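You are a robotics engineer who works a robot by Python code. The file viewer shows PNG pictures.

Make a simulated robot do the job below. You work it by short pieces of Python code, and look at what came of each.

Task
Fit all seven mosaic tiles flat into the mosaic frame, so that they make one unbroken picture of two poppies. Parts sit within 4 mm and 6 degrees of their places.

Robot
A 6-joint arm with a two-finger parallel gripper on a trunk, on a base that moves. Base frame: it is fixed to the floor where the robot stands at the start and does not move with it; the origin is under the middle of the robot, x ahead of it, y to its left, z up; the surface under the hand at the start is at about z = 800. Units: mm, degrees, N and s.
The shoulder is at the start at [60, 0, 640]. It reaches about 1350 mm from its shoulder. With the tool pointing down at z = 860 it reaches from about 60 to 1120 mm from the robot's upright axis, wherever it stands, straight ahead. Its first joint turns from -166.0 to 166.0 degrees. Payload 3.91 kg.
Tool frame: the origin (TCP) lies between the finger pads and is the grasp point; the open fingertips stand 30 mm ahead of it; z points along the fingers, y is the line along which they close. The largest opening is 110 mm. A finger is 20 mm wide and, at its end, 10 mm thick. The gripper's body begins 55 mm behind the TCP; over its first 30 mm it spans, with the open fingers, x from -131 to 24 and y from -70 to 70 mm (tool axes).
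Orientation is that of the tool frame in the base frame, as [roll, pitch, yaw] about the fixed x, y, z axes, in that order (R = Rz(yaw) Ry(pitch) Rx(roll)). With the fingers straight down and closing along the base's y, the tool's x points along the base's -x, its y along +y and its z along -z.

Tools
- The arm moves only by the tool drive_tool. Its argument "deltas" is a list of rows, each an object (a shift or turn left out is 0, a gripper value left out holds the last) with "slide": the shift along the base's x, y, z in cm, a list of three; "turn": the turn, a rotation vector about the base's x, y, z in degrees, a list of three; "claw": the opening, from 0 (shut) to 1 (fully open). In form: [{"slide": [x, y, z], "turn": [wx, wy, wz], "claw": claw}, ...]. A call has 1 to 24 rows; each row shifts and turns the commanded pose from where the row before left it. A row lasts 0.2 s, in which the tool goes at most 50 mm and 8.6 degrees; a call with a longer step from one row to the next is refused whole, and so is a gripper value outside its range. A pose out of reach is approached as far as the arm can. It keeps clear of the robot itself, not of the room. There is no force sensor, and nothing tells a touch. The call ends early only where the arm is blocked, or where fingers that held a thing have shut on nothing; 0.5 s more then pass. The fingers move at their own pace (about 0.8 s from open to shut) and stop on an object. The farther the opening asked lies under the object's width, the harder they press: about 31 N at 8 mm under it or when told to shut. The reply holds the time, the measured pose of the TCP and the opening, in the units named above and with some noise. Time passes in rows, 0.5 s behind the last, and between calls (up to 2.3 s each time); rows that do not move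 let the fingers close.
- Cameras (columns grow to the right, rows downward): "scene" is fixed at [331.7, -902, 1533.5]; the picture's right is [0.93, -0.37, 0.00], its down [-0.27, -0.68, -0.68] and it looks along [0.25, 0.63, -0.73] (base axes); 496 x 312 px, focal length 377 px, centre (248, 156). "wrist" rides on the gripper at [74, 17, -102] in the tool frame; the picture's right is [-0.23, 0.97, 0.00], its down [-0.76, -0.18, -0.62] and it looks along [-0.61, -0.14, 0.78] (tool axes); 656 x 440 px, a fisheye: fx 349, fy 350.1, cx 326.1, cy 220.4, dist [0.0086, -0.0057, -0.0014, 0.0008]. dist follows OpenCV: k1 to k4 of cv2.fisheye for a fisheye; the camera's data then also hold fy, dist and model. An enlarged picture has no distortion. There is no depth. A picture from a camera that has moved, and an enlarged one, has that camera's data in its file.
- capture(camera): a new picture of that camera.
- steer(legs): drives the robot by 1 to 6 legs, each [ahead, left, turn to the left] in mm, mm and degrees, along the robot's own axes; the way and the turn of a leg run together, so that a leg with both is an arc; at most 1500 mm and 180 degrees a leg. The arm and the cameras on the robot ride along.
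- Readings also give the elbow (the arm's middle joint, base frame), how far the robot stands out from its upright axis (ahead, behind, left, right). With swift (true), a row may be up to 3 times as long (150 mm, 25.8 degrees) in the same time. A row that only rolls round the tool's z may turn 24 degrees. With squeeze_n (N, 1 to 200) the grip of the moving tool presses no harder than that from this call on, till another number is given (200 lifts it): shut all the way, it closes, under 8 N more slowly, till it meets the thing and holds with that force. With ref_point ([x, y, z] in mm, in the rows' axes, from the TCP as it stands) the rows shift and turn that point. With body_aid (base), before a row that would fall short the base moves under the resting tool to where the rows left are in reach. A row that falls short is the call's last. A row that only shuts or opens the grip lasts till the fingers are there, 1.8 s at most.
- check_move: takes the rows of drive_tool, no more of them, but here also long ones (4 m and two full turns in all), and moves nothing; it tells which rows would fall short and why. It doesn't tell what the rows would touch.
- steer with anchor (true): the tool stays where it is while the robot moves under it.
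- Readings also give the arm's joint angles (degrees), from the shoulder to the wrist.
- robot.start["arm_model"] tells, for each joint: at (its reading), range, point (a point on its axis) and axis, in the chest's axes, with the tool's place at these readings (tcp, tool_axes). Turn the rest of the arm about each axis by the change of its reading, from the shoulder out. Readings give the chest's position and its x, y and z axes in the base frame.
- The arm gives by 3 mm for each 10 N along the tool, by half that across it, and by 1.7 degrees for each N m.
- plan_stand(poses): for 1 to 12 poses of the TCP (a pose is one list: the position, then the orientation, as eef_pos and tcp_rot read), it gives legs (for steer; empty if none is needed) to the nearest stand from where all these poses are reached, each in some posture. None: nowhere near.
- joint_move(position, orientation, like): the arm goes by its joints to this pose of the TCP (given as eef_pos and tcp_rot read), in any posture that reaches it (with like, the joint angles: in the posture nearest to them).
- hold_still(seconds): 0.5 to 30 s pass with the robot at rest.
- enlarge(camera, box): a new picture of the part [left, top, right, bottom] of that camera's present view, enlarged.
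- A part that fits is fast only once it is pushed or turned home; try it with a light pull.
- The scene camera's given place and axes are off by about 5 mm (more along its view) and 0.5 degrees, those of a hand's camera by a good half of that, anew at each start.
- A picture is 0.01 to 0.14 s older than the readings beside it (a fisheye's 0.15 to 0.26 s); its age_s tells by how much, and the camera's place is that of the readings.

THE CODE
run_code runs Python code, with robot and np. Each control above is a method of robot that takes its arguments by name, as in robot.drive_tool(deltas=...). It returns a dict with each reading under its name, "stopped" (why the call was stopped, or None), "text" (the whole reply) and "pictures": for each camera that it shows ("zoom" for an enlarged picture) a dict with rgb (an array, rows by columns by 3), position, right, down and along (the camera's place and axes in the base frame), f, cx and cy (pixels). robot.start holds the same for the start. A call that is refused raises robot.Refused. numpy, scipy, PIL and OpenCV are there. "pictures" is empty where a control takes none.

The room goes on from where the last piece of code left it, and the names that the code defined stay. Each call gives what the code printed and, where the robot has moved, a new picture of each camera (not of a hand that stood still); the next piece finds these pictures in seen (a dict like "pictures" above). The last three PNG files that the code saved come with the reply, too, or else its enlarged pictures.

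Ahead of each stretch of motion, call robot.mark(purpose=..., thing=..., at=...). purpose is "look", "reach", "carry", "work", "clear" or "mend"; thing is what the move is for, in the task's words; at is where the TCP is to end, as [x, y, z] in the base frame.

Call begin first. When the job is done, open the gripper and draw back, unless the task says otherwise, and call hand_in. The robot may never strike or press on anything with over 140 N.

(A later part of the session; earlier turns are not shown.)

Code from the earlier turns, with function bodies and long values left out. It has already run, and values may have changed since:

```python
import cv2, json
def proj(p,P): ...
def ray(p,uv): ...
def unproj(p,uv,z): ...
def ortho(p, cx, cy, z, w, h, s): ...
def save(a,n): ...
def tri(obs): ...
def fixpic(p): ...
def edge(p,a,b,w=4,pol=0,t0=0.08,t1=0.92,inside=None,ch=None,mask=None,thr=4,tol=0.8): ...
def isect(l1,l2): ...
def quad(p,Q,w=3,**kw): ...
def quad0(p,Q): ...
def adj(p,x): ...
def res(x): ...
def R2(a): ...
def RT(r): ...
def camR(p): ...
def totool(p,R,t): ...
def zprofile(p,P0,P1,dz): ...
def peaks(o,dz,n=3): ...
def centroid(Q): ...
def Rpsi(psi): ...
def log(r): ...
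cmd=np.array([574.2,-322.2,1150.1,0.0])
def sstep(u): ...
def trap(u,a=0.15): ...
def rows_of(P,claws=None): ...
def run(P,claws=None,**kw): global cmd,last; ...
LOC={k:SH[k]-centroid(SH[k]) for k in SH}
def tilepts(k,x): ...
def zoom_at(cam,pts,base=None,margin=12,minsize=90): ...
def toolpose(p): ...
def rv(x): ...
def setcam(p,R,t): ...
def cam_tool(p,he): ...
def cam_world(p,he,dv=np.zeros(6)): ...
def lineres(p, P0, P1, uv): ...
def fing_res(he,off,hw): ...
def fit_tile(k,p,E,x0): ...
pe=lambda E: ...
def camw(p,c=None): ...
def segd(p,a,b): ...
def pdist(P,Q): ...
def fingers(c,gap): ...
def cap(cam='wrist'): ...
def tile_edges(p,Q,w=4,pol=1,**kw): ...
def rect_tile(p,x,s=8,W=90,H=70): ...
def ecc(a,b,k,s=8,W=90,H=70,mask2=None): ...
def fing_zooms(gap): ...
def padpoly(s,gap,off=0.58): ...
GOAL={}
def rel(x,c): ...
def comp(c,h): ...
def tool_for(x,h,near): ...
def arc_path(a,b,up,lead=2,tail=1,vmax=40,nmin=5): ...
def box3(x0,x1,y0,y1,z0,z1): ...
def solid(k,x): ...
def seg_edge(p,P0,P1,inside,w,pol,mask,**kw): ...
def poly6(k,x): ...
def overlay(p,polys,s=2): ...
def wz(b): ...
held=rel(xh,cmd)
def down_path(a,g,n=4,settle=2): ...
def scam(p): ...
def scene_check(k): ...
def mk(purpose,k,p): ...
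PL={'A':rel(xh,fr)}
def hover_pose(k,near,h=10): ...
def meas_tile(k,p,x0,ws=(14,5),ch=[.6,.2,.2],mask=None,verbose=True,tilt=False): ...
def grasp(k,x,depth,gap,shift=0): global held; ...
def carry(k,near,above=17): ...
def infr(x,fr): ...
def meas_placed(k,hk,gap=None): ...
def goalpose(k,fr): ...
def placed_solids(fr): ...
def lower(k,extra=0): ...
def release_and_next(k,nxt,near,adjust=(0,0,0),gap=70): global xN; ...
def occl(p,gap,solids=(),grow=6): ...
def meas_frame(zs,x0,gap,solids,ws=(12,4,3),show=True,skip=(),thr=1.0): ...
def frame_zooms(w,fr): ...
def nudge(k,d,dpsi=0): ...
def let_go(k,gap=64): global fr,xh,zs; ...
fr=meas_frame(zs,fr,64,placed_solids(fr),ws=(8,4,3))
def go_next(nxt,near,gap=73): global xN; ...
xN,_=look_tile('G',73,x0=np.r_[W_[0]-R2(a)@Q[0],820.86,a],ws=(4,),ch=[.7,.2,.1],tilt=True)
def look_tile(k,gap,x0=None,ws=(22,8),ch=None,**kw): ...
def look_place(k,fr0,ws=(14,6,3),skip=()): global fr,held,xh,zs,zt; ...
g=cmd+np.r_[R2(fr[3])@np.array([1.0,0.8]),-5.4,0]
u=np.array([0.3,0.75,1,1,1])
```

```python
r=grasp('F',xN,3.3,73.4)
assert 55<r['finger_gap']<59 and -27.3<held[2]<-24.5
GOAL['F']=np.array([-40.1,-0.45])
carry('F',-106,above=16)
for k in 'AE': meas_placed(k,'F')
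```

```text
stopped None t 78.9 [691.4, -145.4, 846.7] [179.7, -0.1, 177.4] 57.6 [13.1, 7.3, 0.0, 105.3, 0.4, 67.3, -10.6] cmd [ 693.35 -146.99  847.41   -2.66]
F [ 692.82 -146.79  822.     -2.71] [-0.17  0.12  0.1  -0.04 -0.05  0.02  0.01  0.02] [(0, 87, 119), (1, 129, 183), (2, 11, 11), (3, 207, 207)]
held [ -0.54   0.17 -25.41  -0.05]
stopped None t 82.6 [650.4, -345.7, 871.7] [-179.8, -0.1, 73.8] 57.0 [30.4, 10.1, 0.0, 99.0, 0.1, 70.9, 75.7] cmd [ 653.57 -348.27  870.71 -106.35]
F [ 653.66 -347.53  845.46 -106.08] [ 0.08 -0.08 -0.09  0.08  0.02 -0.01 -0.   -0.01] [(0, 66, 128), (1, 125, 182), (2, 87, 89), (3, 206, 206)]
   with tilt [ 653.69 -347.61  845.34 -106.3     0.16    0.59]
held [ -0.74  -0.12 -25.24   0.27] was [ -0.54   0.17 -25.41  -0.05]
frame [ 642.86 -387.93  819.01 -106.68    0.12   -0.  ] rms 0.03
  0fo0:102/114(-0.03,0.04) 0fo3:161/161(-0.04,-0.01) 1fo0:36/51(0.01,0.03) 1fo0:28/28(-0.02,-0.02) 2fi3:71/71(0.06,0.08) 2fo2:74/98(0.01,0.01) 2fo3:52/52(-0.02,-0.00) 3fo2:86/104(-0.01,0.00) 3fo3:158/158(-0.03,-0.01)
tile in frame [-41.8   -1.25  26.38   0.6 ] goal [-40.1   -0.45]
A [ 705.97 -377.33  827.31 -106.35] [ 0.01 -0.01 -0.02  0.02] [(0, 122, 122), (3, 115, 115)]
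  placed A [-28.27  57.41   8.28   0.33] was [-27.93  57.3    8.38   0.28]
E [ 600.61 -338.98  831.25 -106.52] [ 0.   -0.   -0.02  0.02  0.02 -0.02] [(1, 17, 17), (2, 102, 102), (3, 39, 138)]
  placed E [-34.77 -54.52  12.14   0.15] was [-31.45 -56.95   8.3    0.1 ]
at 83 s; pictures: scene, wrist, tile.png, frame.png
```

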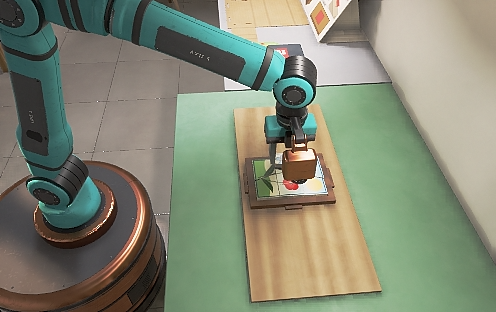

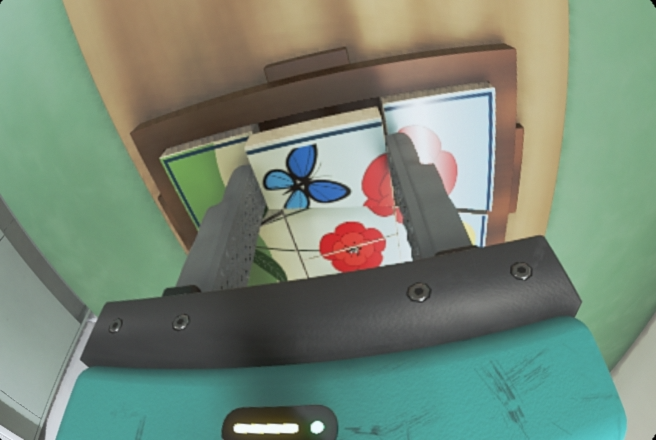

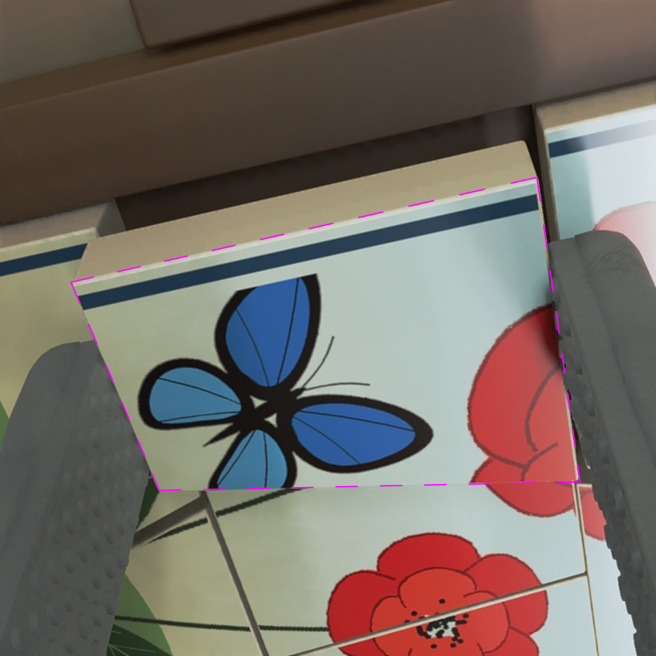

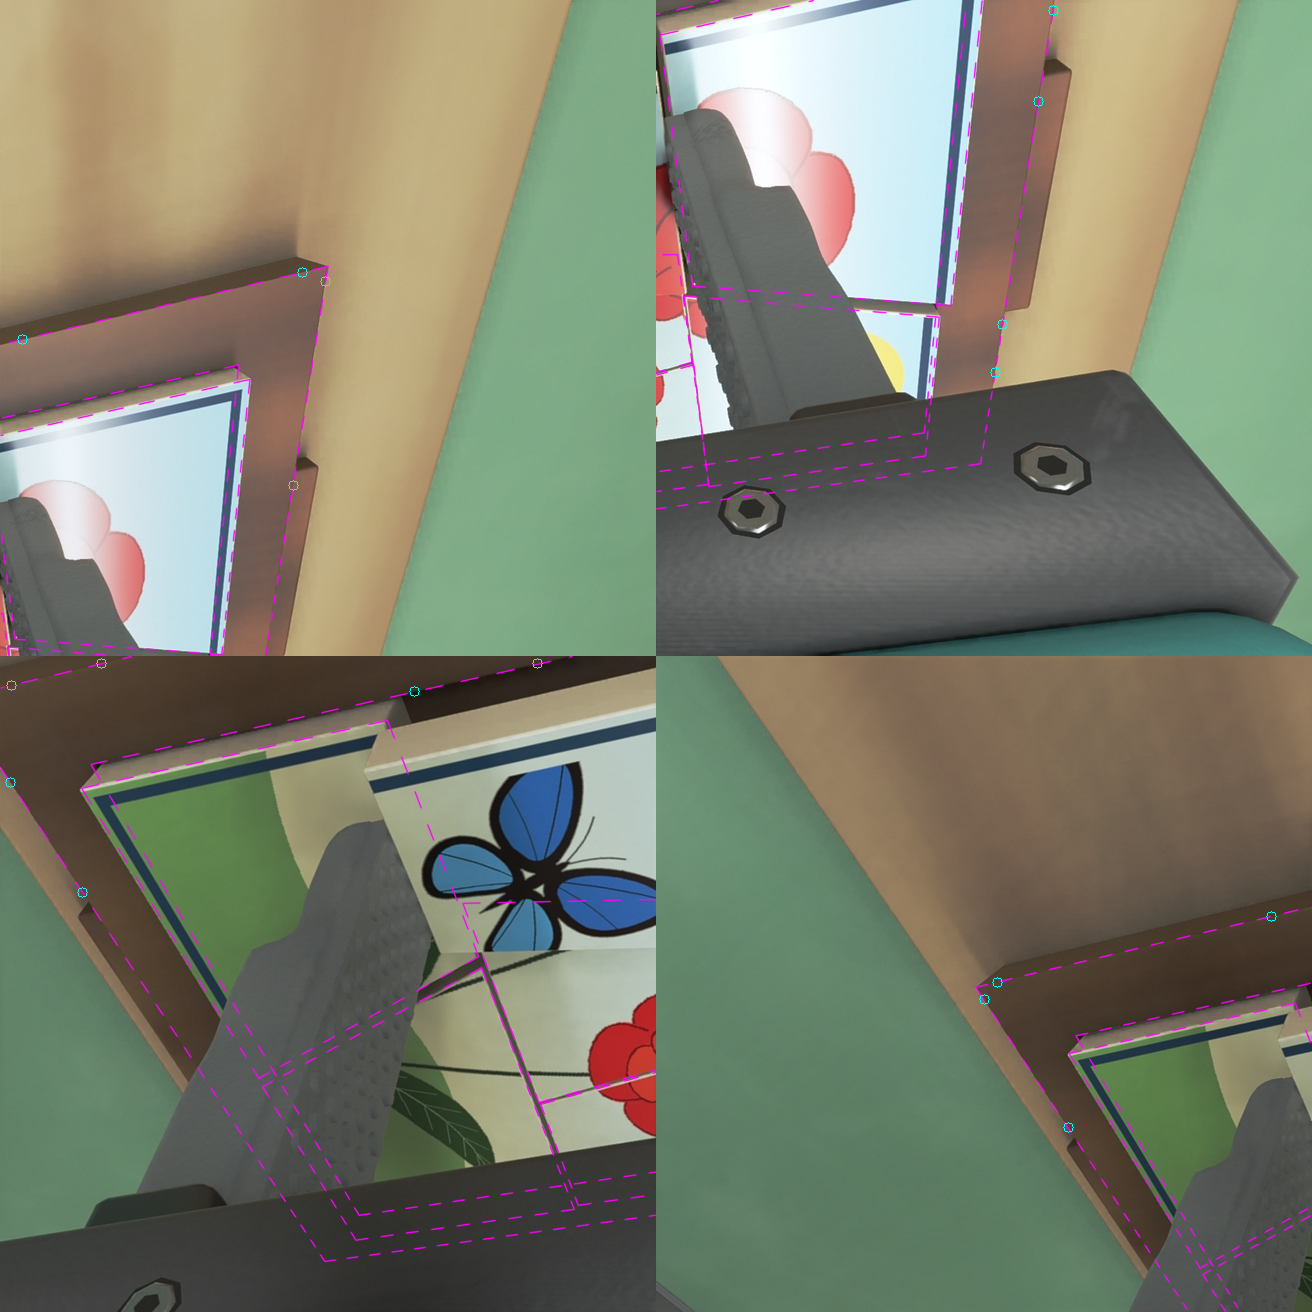

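```python
g=cmd+np.r_[R2(fr[3])@np.array([1.2,0.65]),-11.6,-0.45]; mk('carry','F',g)
r=run(down_path(cmd,g,5,2)); look_place('F',fr,ws=(10,5,3))
```

```text
stopped None t 84.1 [651.1, -347.3, 860.2] [-179.8, -0.2, 73.3] 57.0 [30.6, 10.5, 0.0, 99.7, 0.1, 69.7, 76.0] cmd [ 653.85 -349.61  859.11 -106.8 ]
F [ 653.92 -348.93  833.8  -106.56] [ 0.06 -0.06 -0.07  0.09  0.01 -0.03  0.01  0.01] [(0, 63, 127), (1, 115, 181), (2, 86, 89), (3, 205, 205)]
   with tilt [ 653.94 -349.01  833.65 -106.74    0.05    0.57]
held [ -0.67  -0.13 -25.3    0.24] was [ -0.74  -0.12 -25.24   0.27]
frame [ 642.49 -387.41  819.91 -106.59   -0.03   -0.02] rms 0.021
  0fo0:105/118(-0.02,0.04) 0fo3:163/163(-0.04,-0.01) 1fo0:47/61(-0.02,0.00) 2fi3:120/120(0.02,0.06) 2fo2:42/69(0.01,0.00) 2fo3:90/90(-0.01,0.01) 3fo2:86/109(-0.01,0.01) 3fo3:165/166(-0.00,-0.02)
tile in frame [-40.14  -0.02  13.91   0.03] goal [-40.1   -0.45]
at 84 s; pictures: scene, wrist, tile.png, frame.png
```

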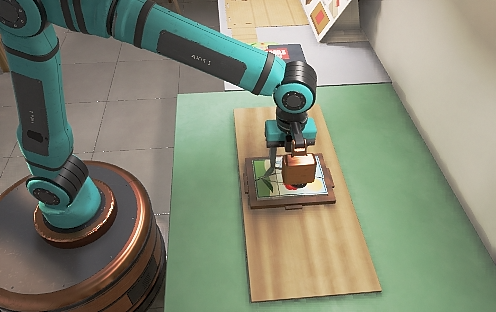

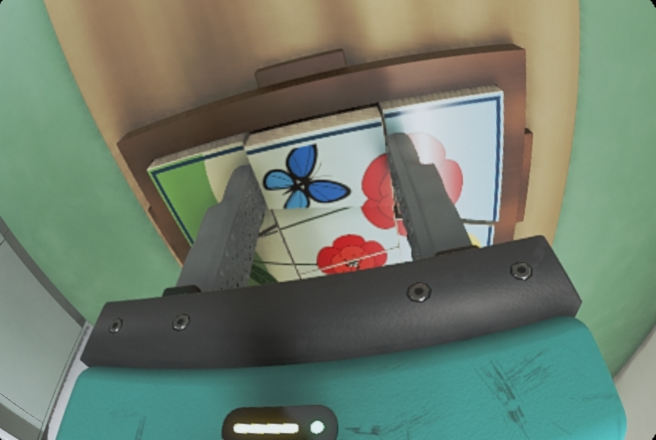

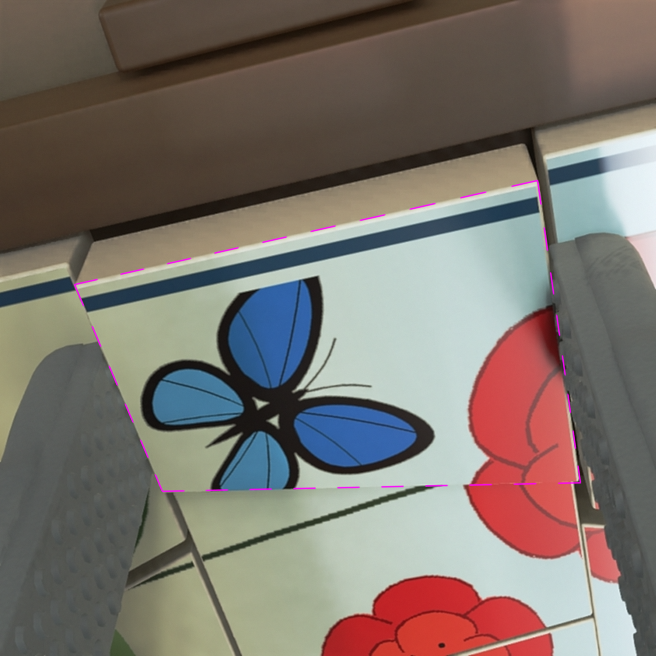

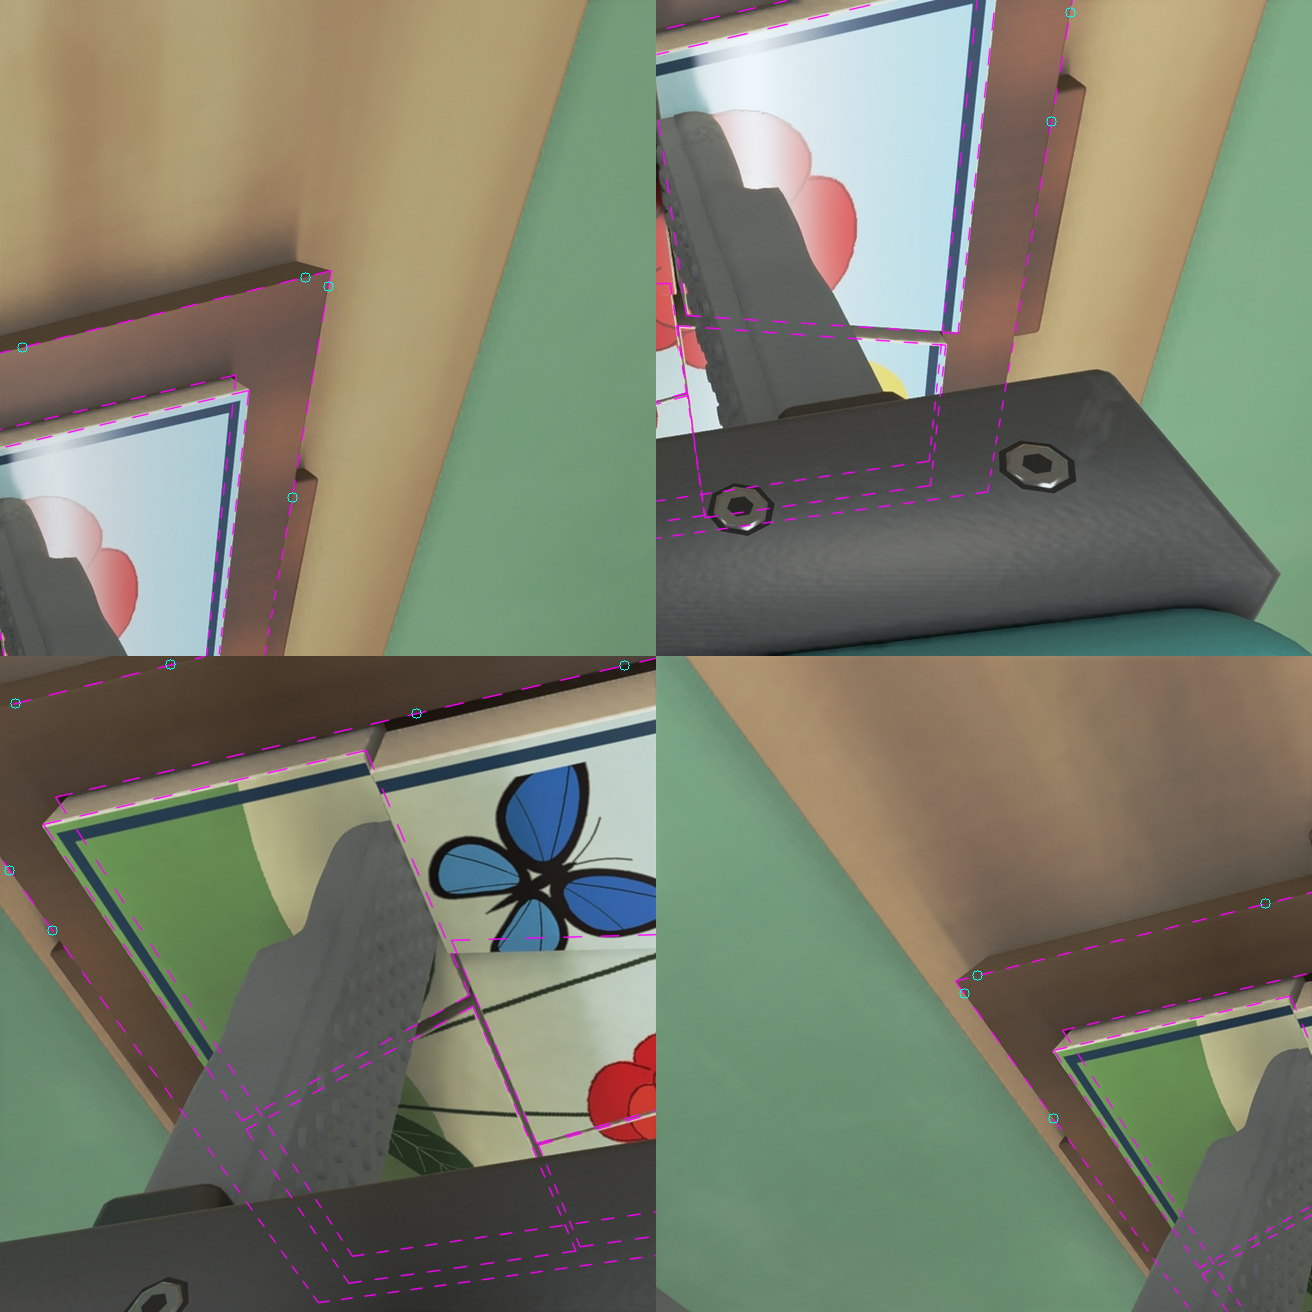

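```python
let_go('F',gap=63)
```

```text
stopped None t 85.1 [651.0, -347.8, 860.2] [-179.8, -0.2, 73.3] 63.5 [30.6, 10.5, 0.0, 99.7, 0.2, 69.7, 75.9] cmd [ 653.85 -349.61  859.11 -106.8 ]
frame [ 642.48 -386.98  819.91 -106.66   -0.05   -0.04] rms 0.015
  0fo0:106/119(-0.02,0.04) 0fo3:162/162(-0.03,0.00) 1fo0:46/60(-0.02,0.00) 2fo2:44/71(-0.01,-0.00) 2fo3:84/84(0.00,0.02) 3fo2:88/109(-0.00,0.02) 3fo3:161/165(-0.02,0.01)
F [ 653.74 -348.47  828.21 -106.71] [ 0.01 -0.05  0.    0.1  -0.06  0.    0.06  0.02] [(0, 128, 128), (1, 170, 181), (2, 89, 89), (3, 204, 204)]
   with tilt [ 653.73 -348.53  828.09 -106.75   -0.2     0.26]
before [-40.14  -0.02  13.91   0.03] after [-40.12  -0.24   8.32  -0.06]
at 85 s; pictures: scene, wrist, frame.png, tile.png
```

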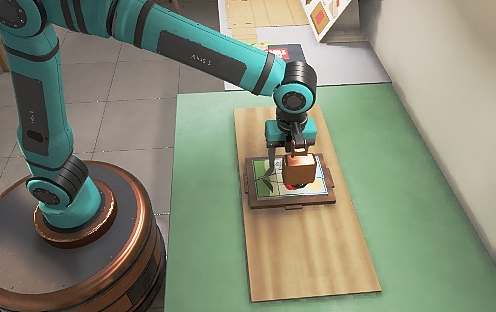

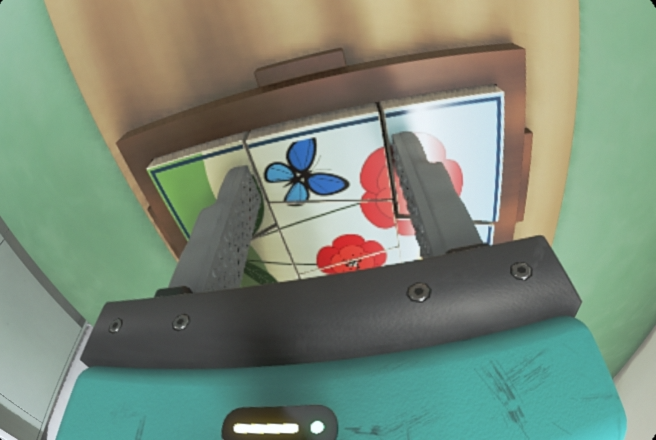

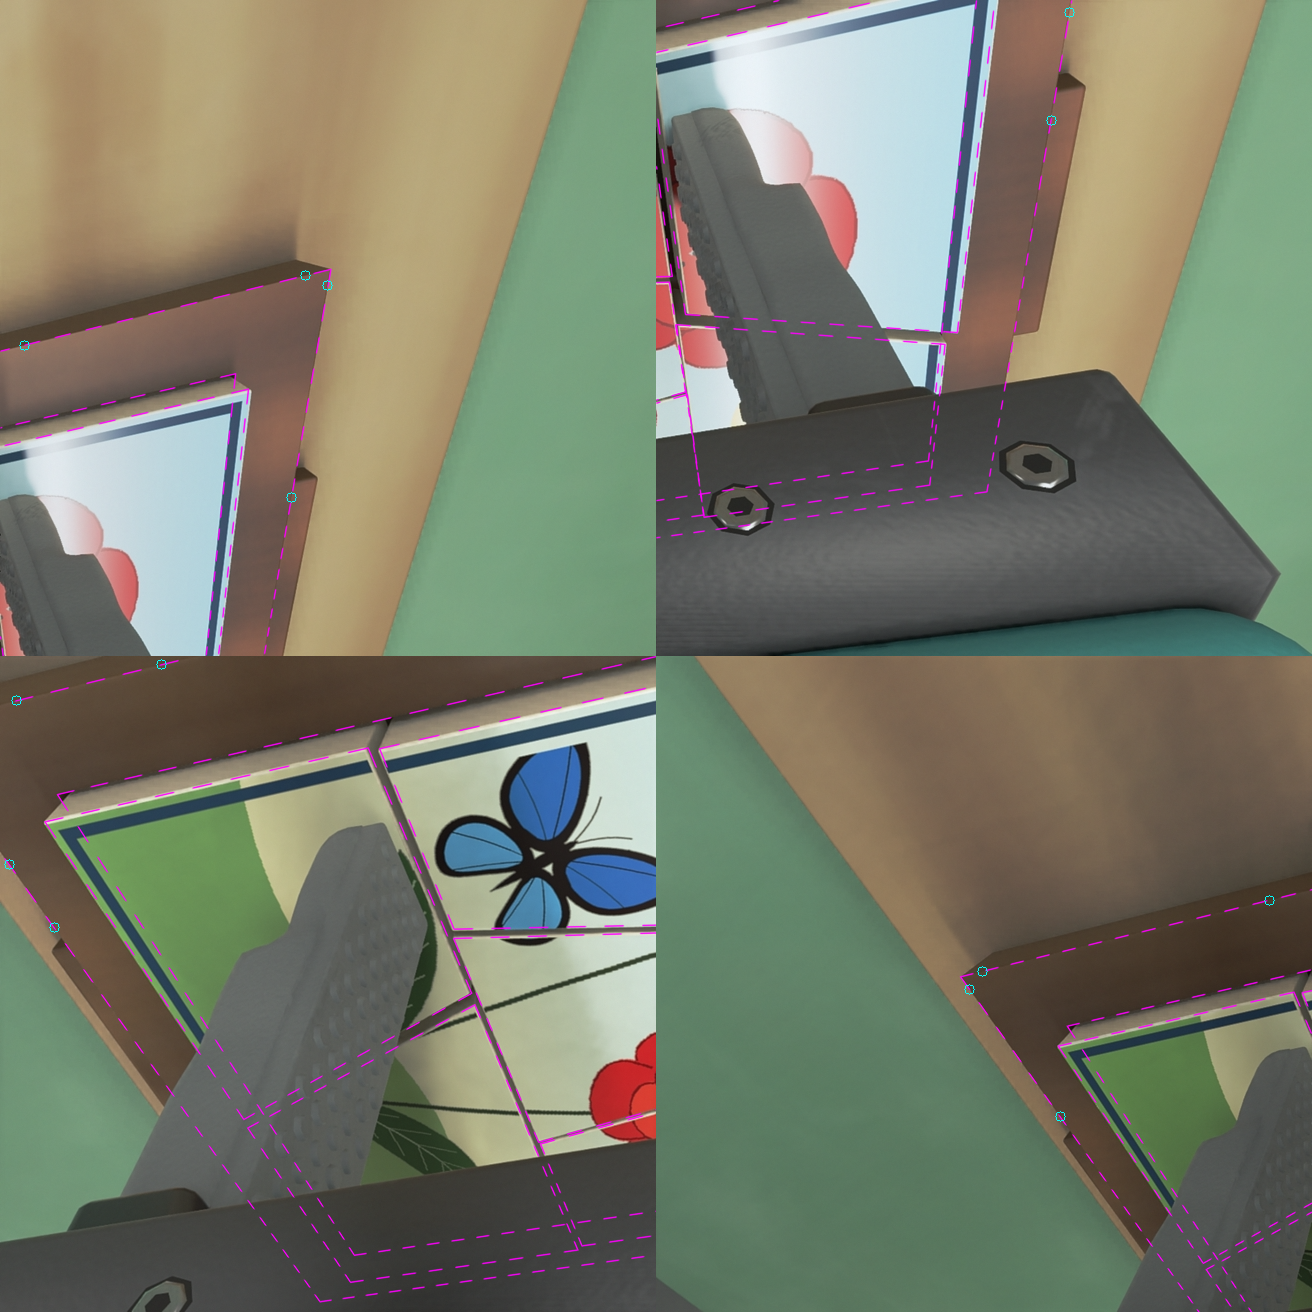

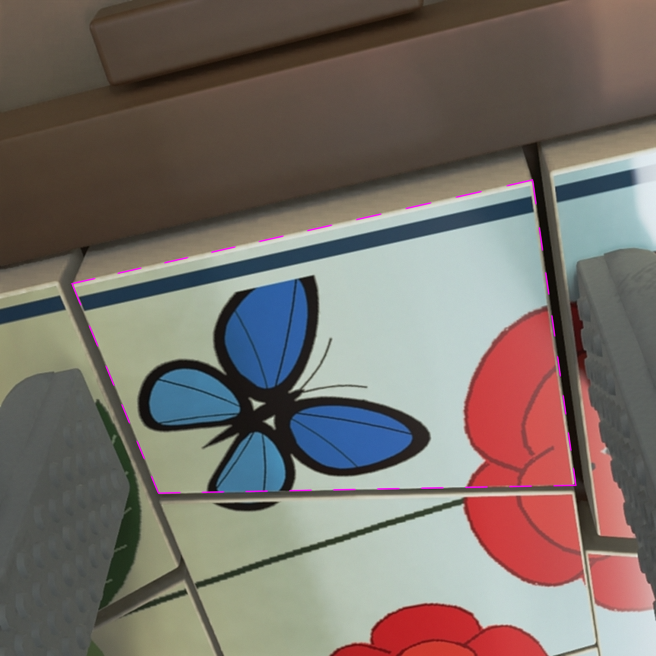

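```python
g=cmd+[0,0,230,0]; robot.mark(purpose='clear',thing='finished mosaic',at=[float(v) for v in g[:3]])
u=sstep(np.arange(1,9)/8); P=np.vstack([cmd+(g-cmd)*u[:,None],g,g])
r=run(P,[None,None]+[1.0]*8); robot.hold_still(seconds=0.5)
w=cap(); zf=zoom_at('wrist',tilepts('fo',fr),camw(w),margin=8); zs=[zf]
fr=meas_frame(zs,fr,110,placed_solids(fr),ws=(8,4,2.5))
NOM={}
for k in 'AD': NOM[k]=np.array([0,56.5])
for k in 'EC': NOM[k]=np.array([0,-57.0])
for k in 'FGB': NOM[k]=np.array([0,-0.5])
for k in 'AFE': NOM[k][0]=-59.4-LOC[k][0,0]
for k in 'DBC': NOM[k][0]=59.4-LOC[k][1,0]
NOM['G'][0]=((NOM['F'][0]+LOC['F'][1,0]-LOC['G'][0,0])+(NOM['B'][0]+LOC['B'][0,0]-LOC['G'][1,0]))/2
s=5; x=fr[:4]+[0,0,8.2,0]
def withnom(im):
    im=im.copy()
    for k in NOM:
        q=LOC[k]+NOM[k]; cv2.polylines(im,[np.round(np.c_[q[:,0]*s+80*s,104*s-q[:,1]*s]).astype(np.int32)],True,(255,0,255),1)
    return im
im=rect_tile(camw(zf),x,s=s,W=160,H=208)
save(np.hstack([im,withnom(im)]),'s1.png')
for k in NOM: print(k,'offset from place',PL[k][:2]-NOM[k],'angle',round(PL[k][3],2))
z=fixpic(robot.enlarge(camera='scene',box=[236,147,344,215])['pictures']['zoom']); save(cv2.resize(z['rgb'],None,fx=2,fy=2,interpolation=cv2.INTER_CUBIC),'s2.png')
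```

```text
stopped None t 87.2 [651.3, -346.7, 1086.8] [180.0, 0.2, 73.1] 110.1 [30.4, 8.9, 0.0, 77.9, -0.1, 93.0, 76.5] cmd [ 653.85 -349.61 1089.11 -106.8 ]
frame [ 642.33 -388.43  823.76 -106.31    1.08   -0.41] rms 0.253
  0fo0:72/76(-0.47,0.01) 0fo0:53/53(0.02,0.15) 0fo1:80/80(-0.02,-0.01) 0fo1:72/73(0.00,-0.06) 0fo2:44/49(0.90,0.49) 0fo2:68/68(-0.06,0.05) 0fo3:92/93(0.00,-0.00) 0fo3:106/106(-0.03,-0.05)
A offset from place [-0.68  0.8 ] angle 0.28
D offset from place [ 0.81 -1.2 ] angle 0.0
E offset from place [-0.77  0.05] angle 0.1
C offset from place [ 0.79 -0.2 ] angle -0.04
F offset from place [-0.32  0.26] angle -0.06
G offset from place [-0.02 -0.2 ] angle 0.05
B offset from place [-0.25 -0.01] angle -0.3
at 88 s; pictures: scene, wrist, frame.png, s1.png, s2.png
```

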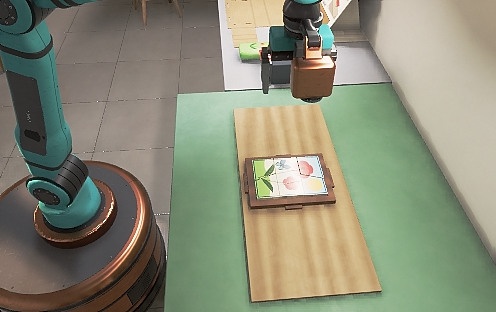

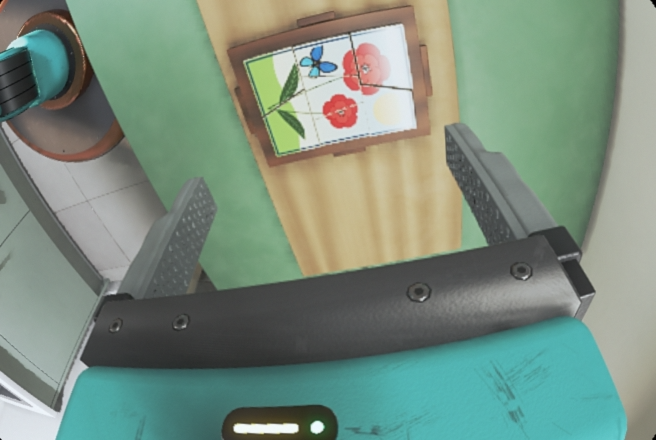

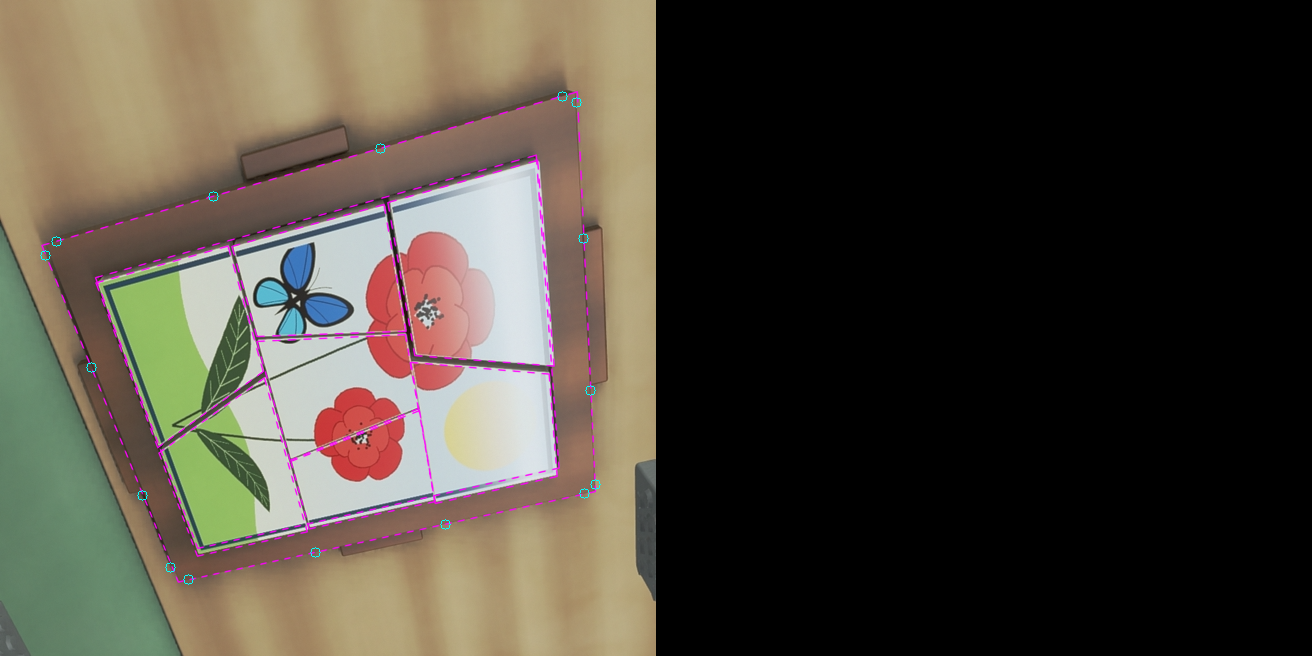

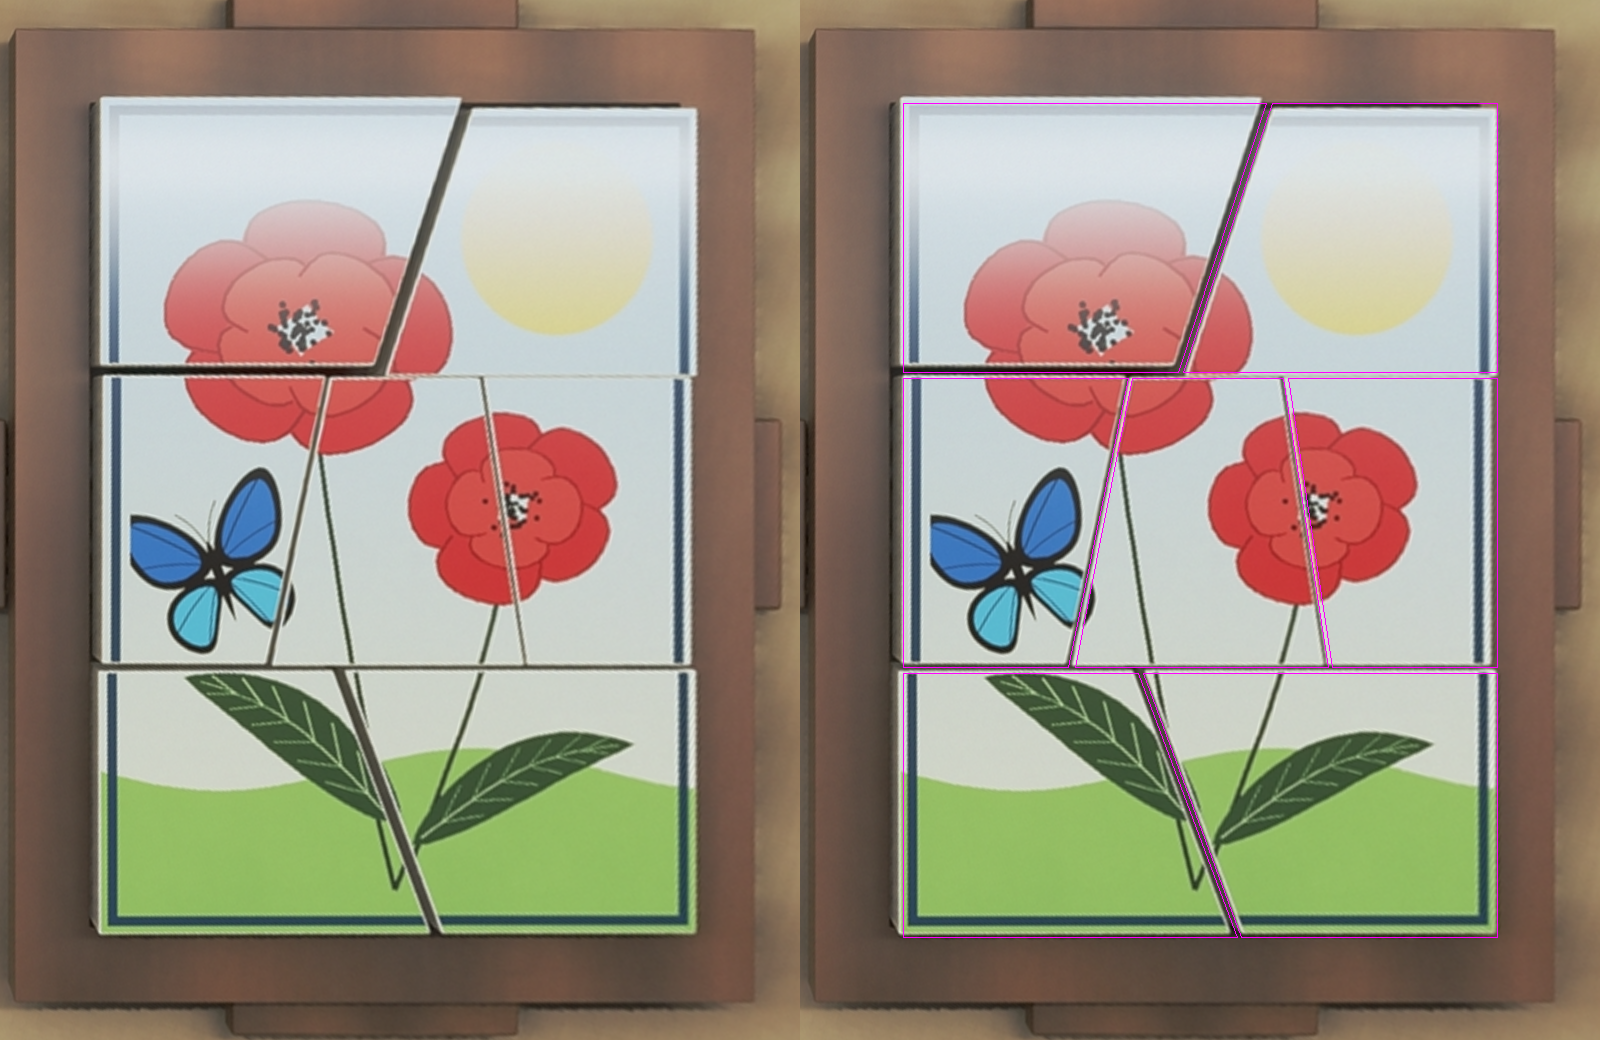

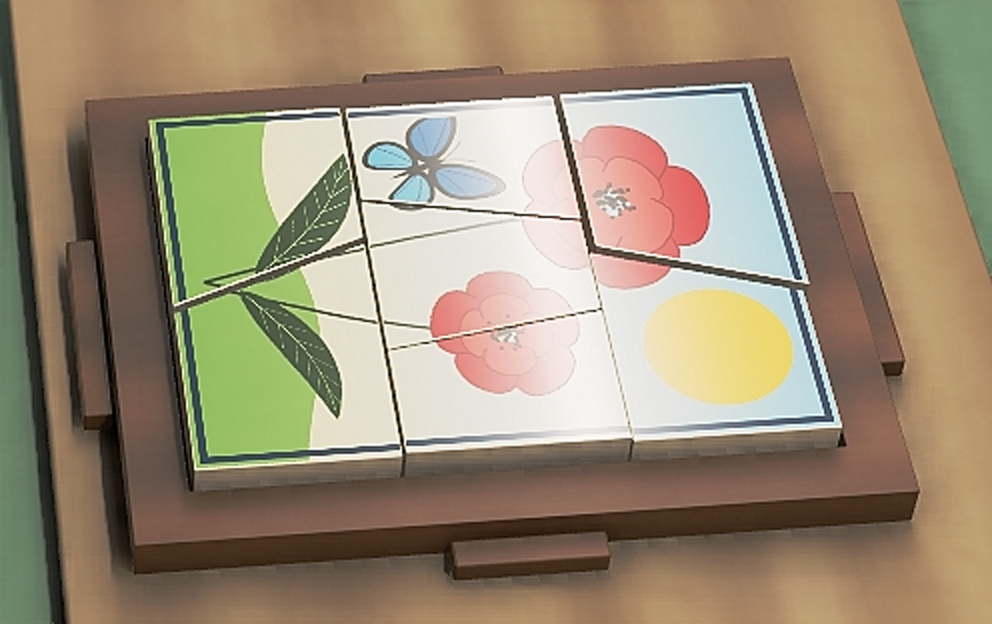

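Request:
hand_in()

```text
Handed in.
```

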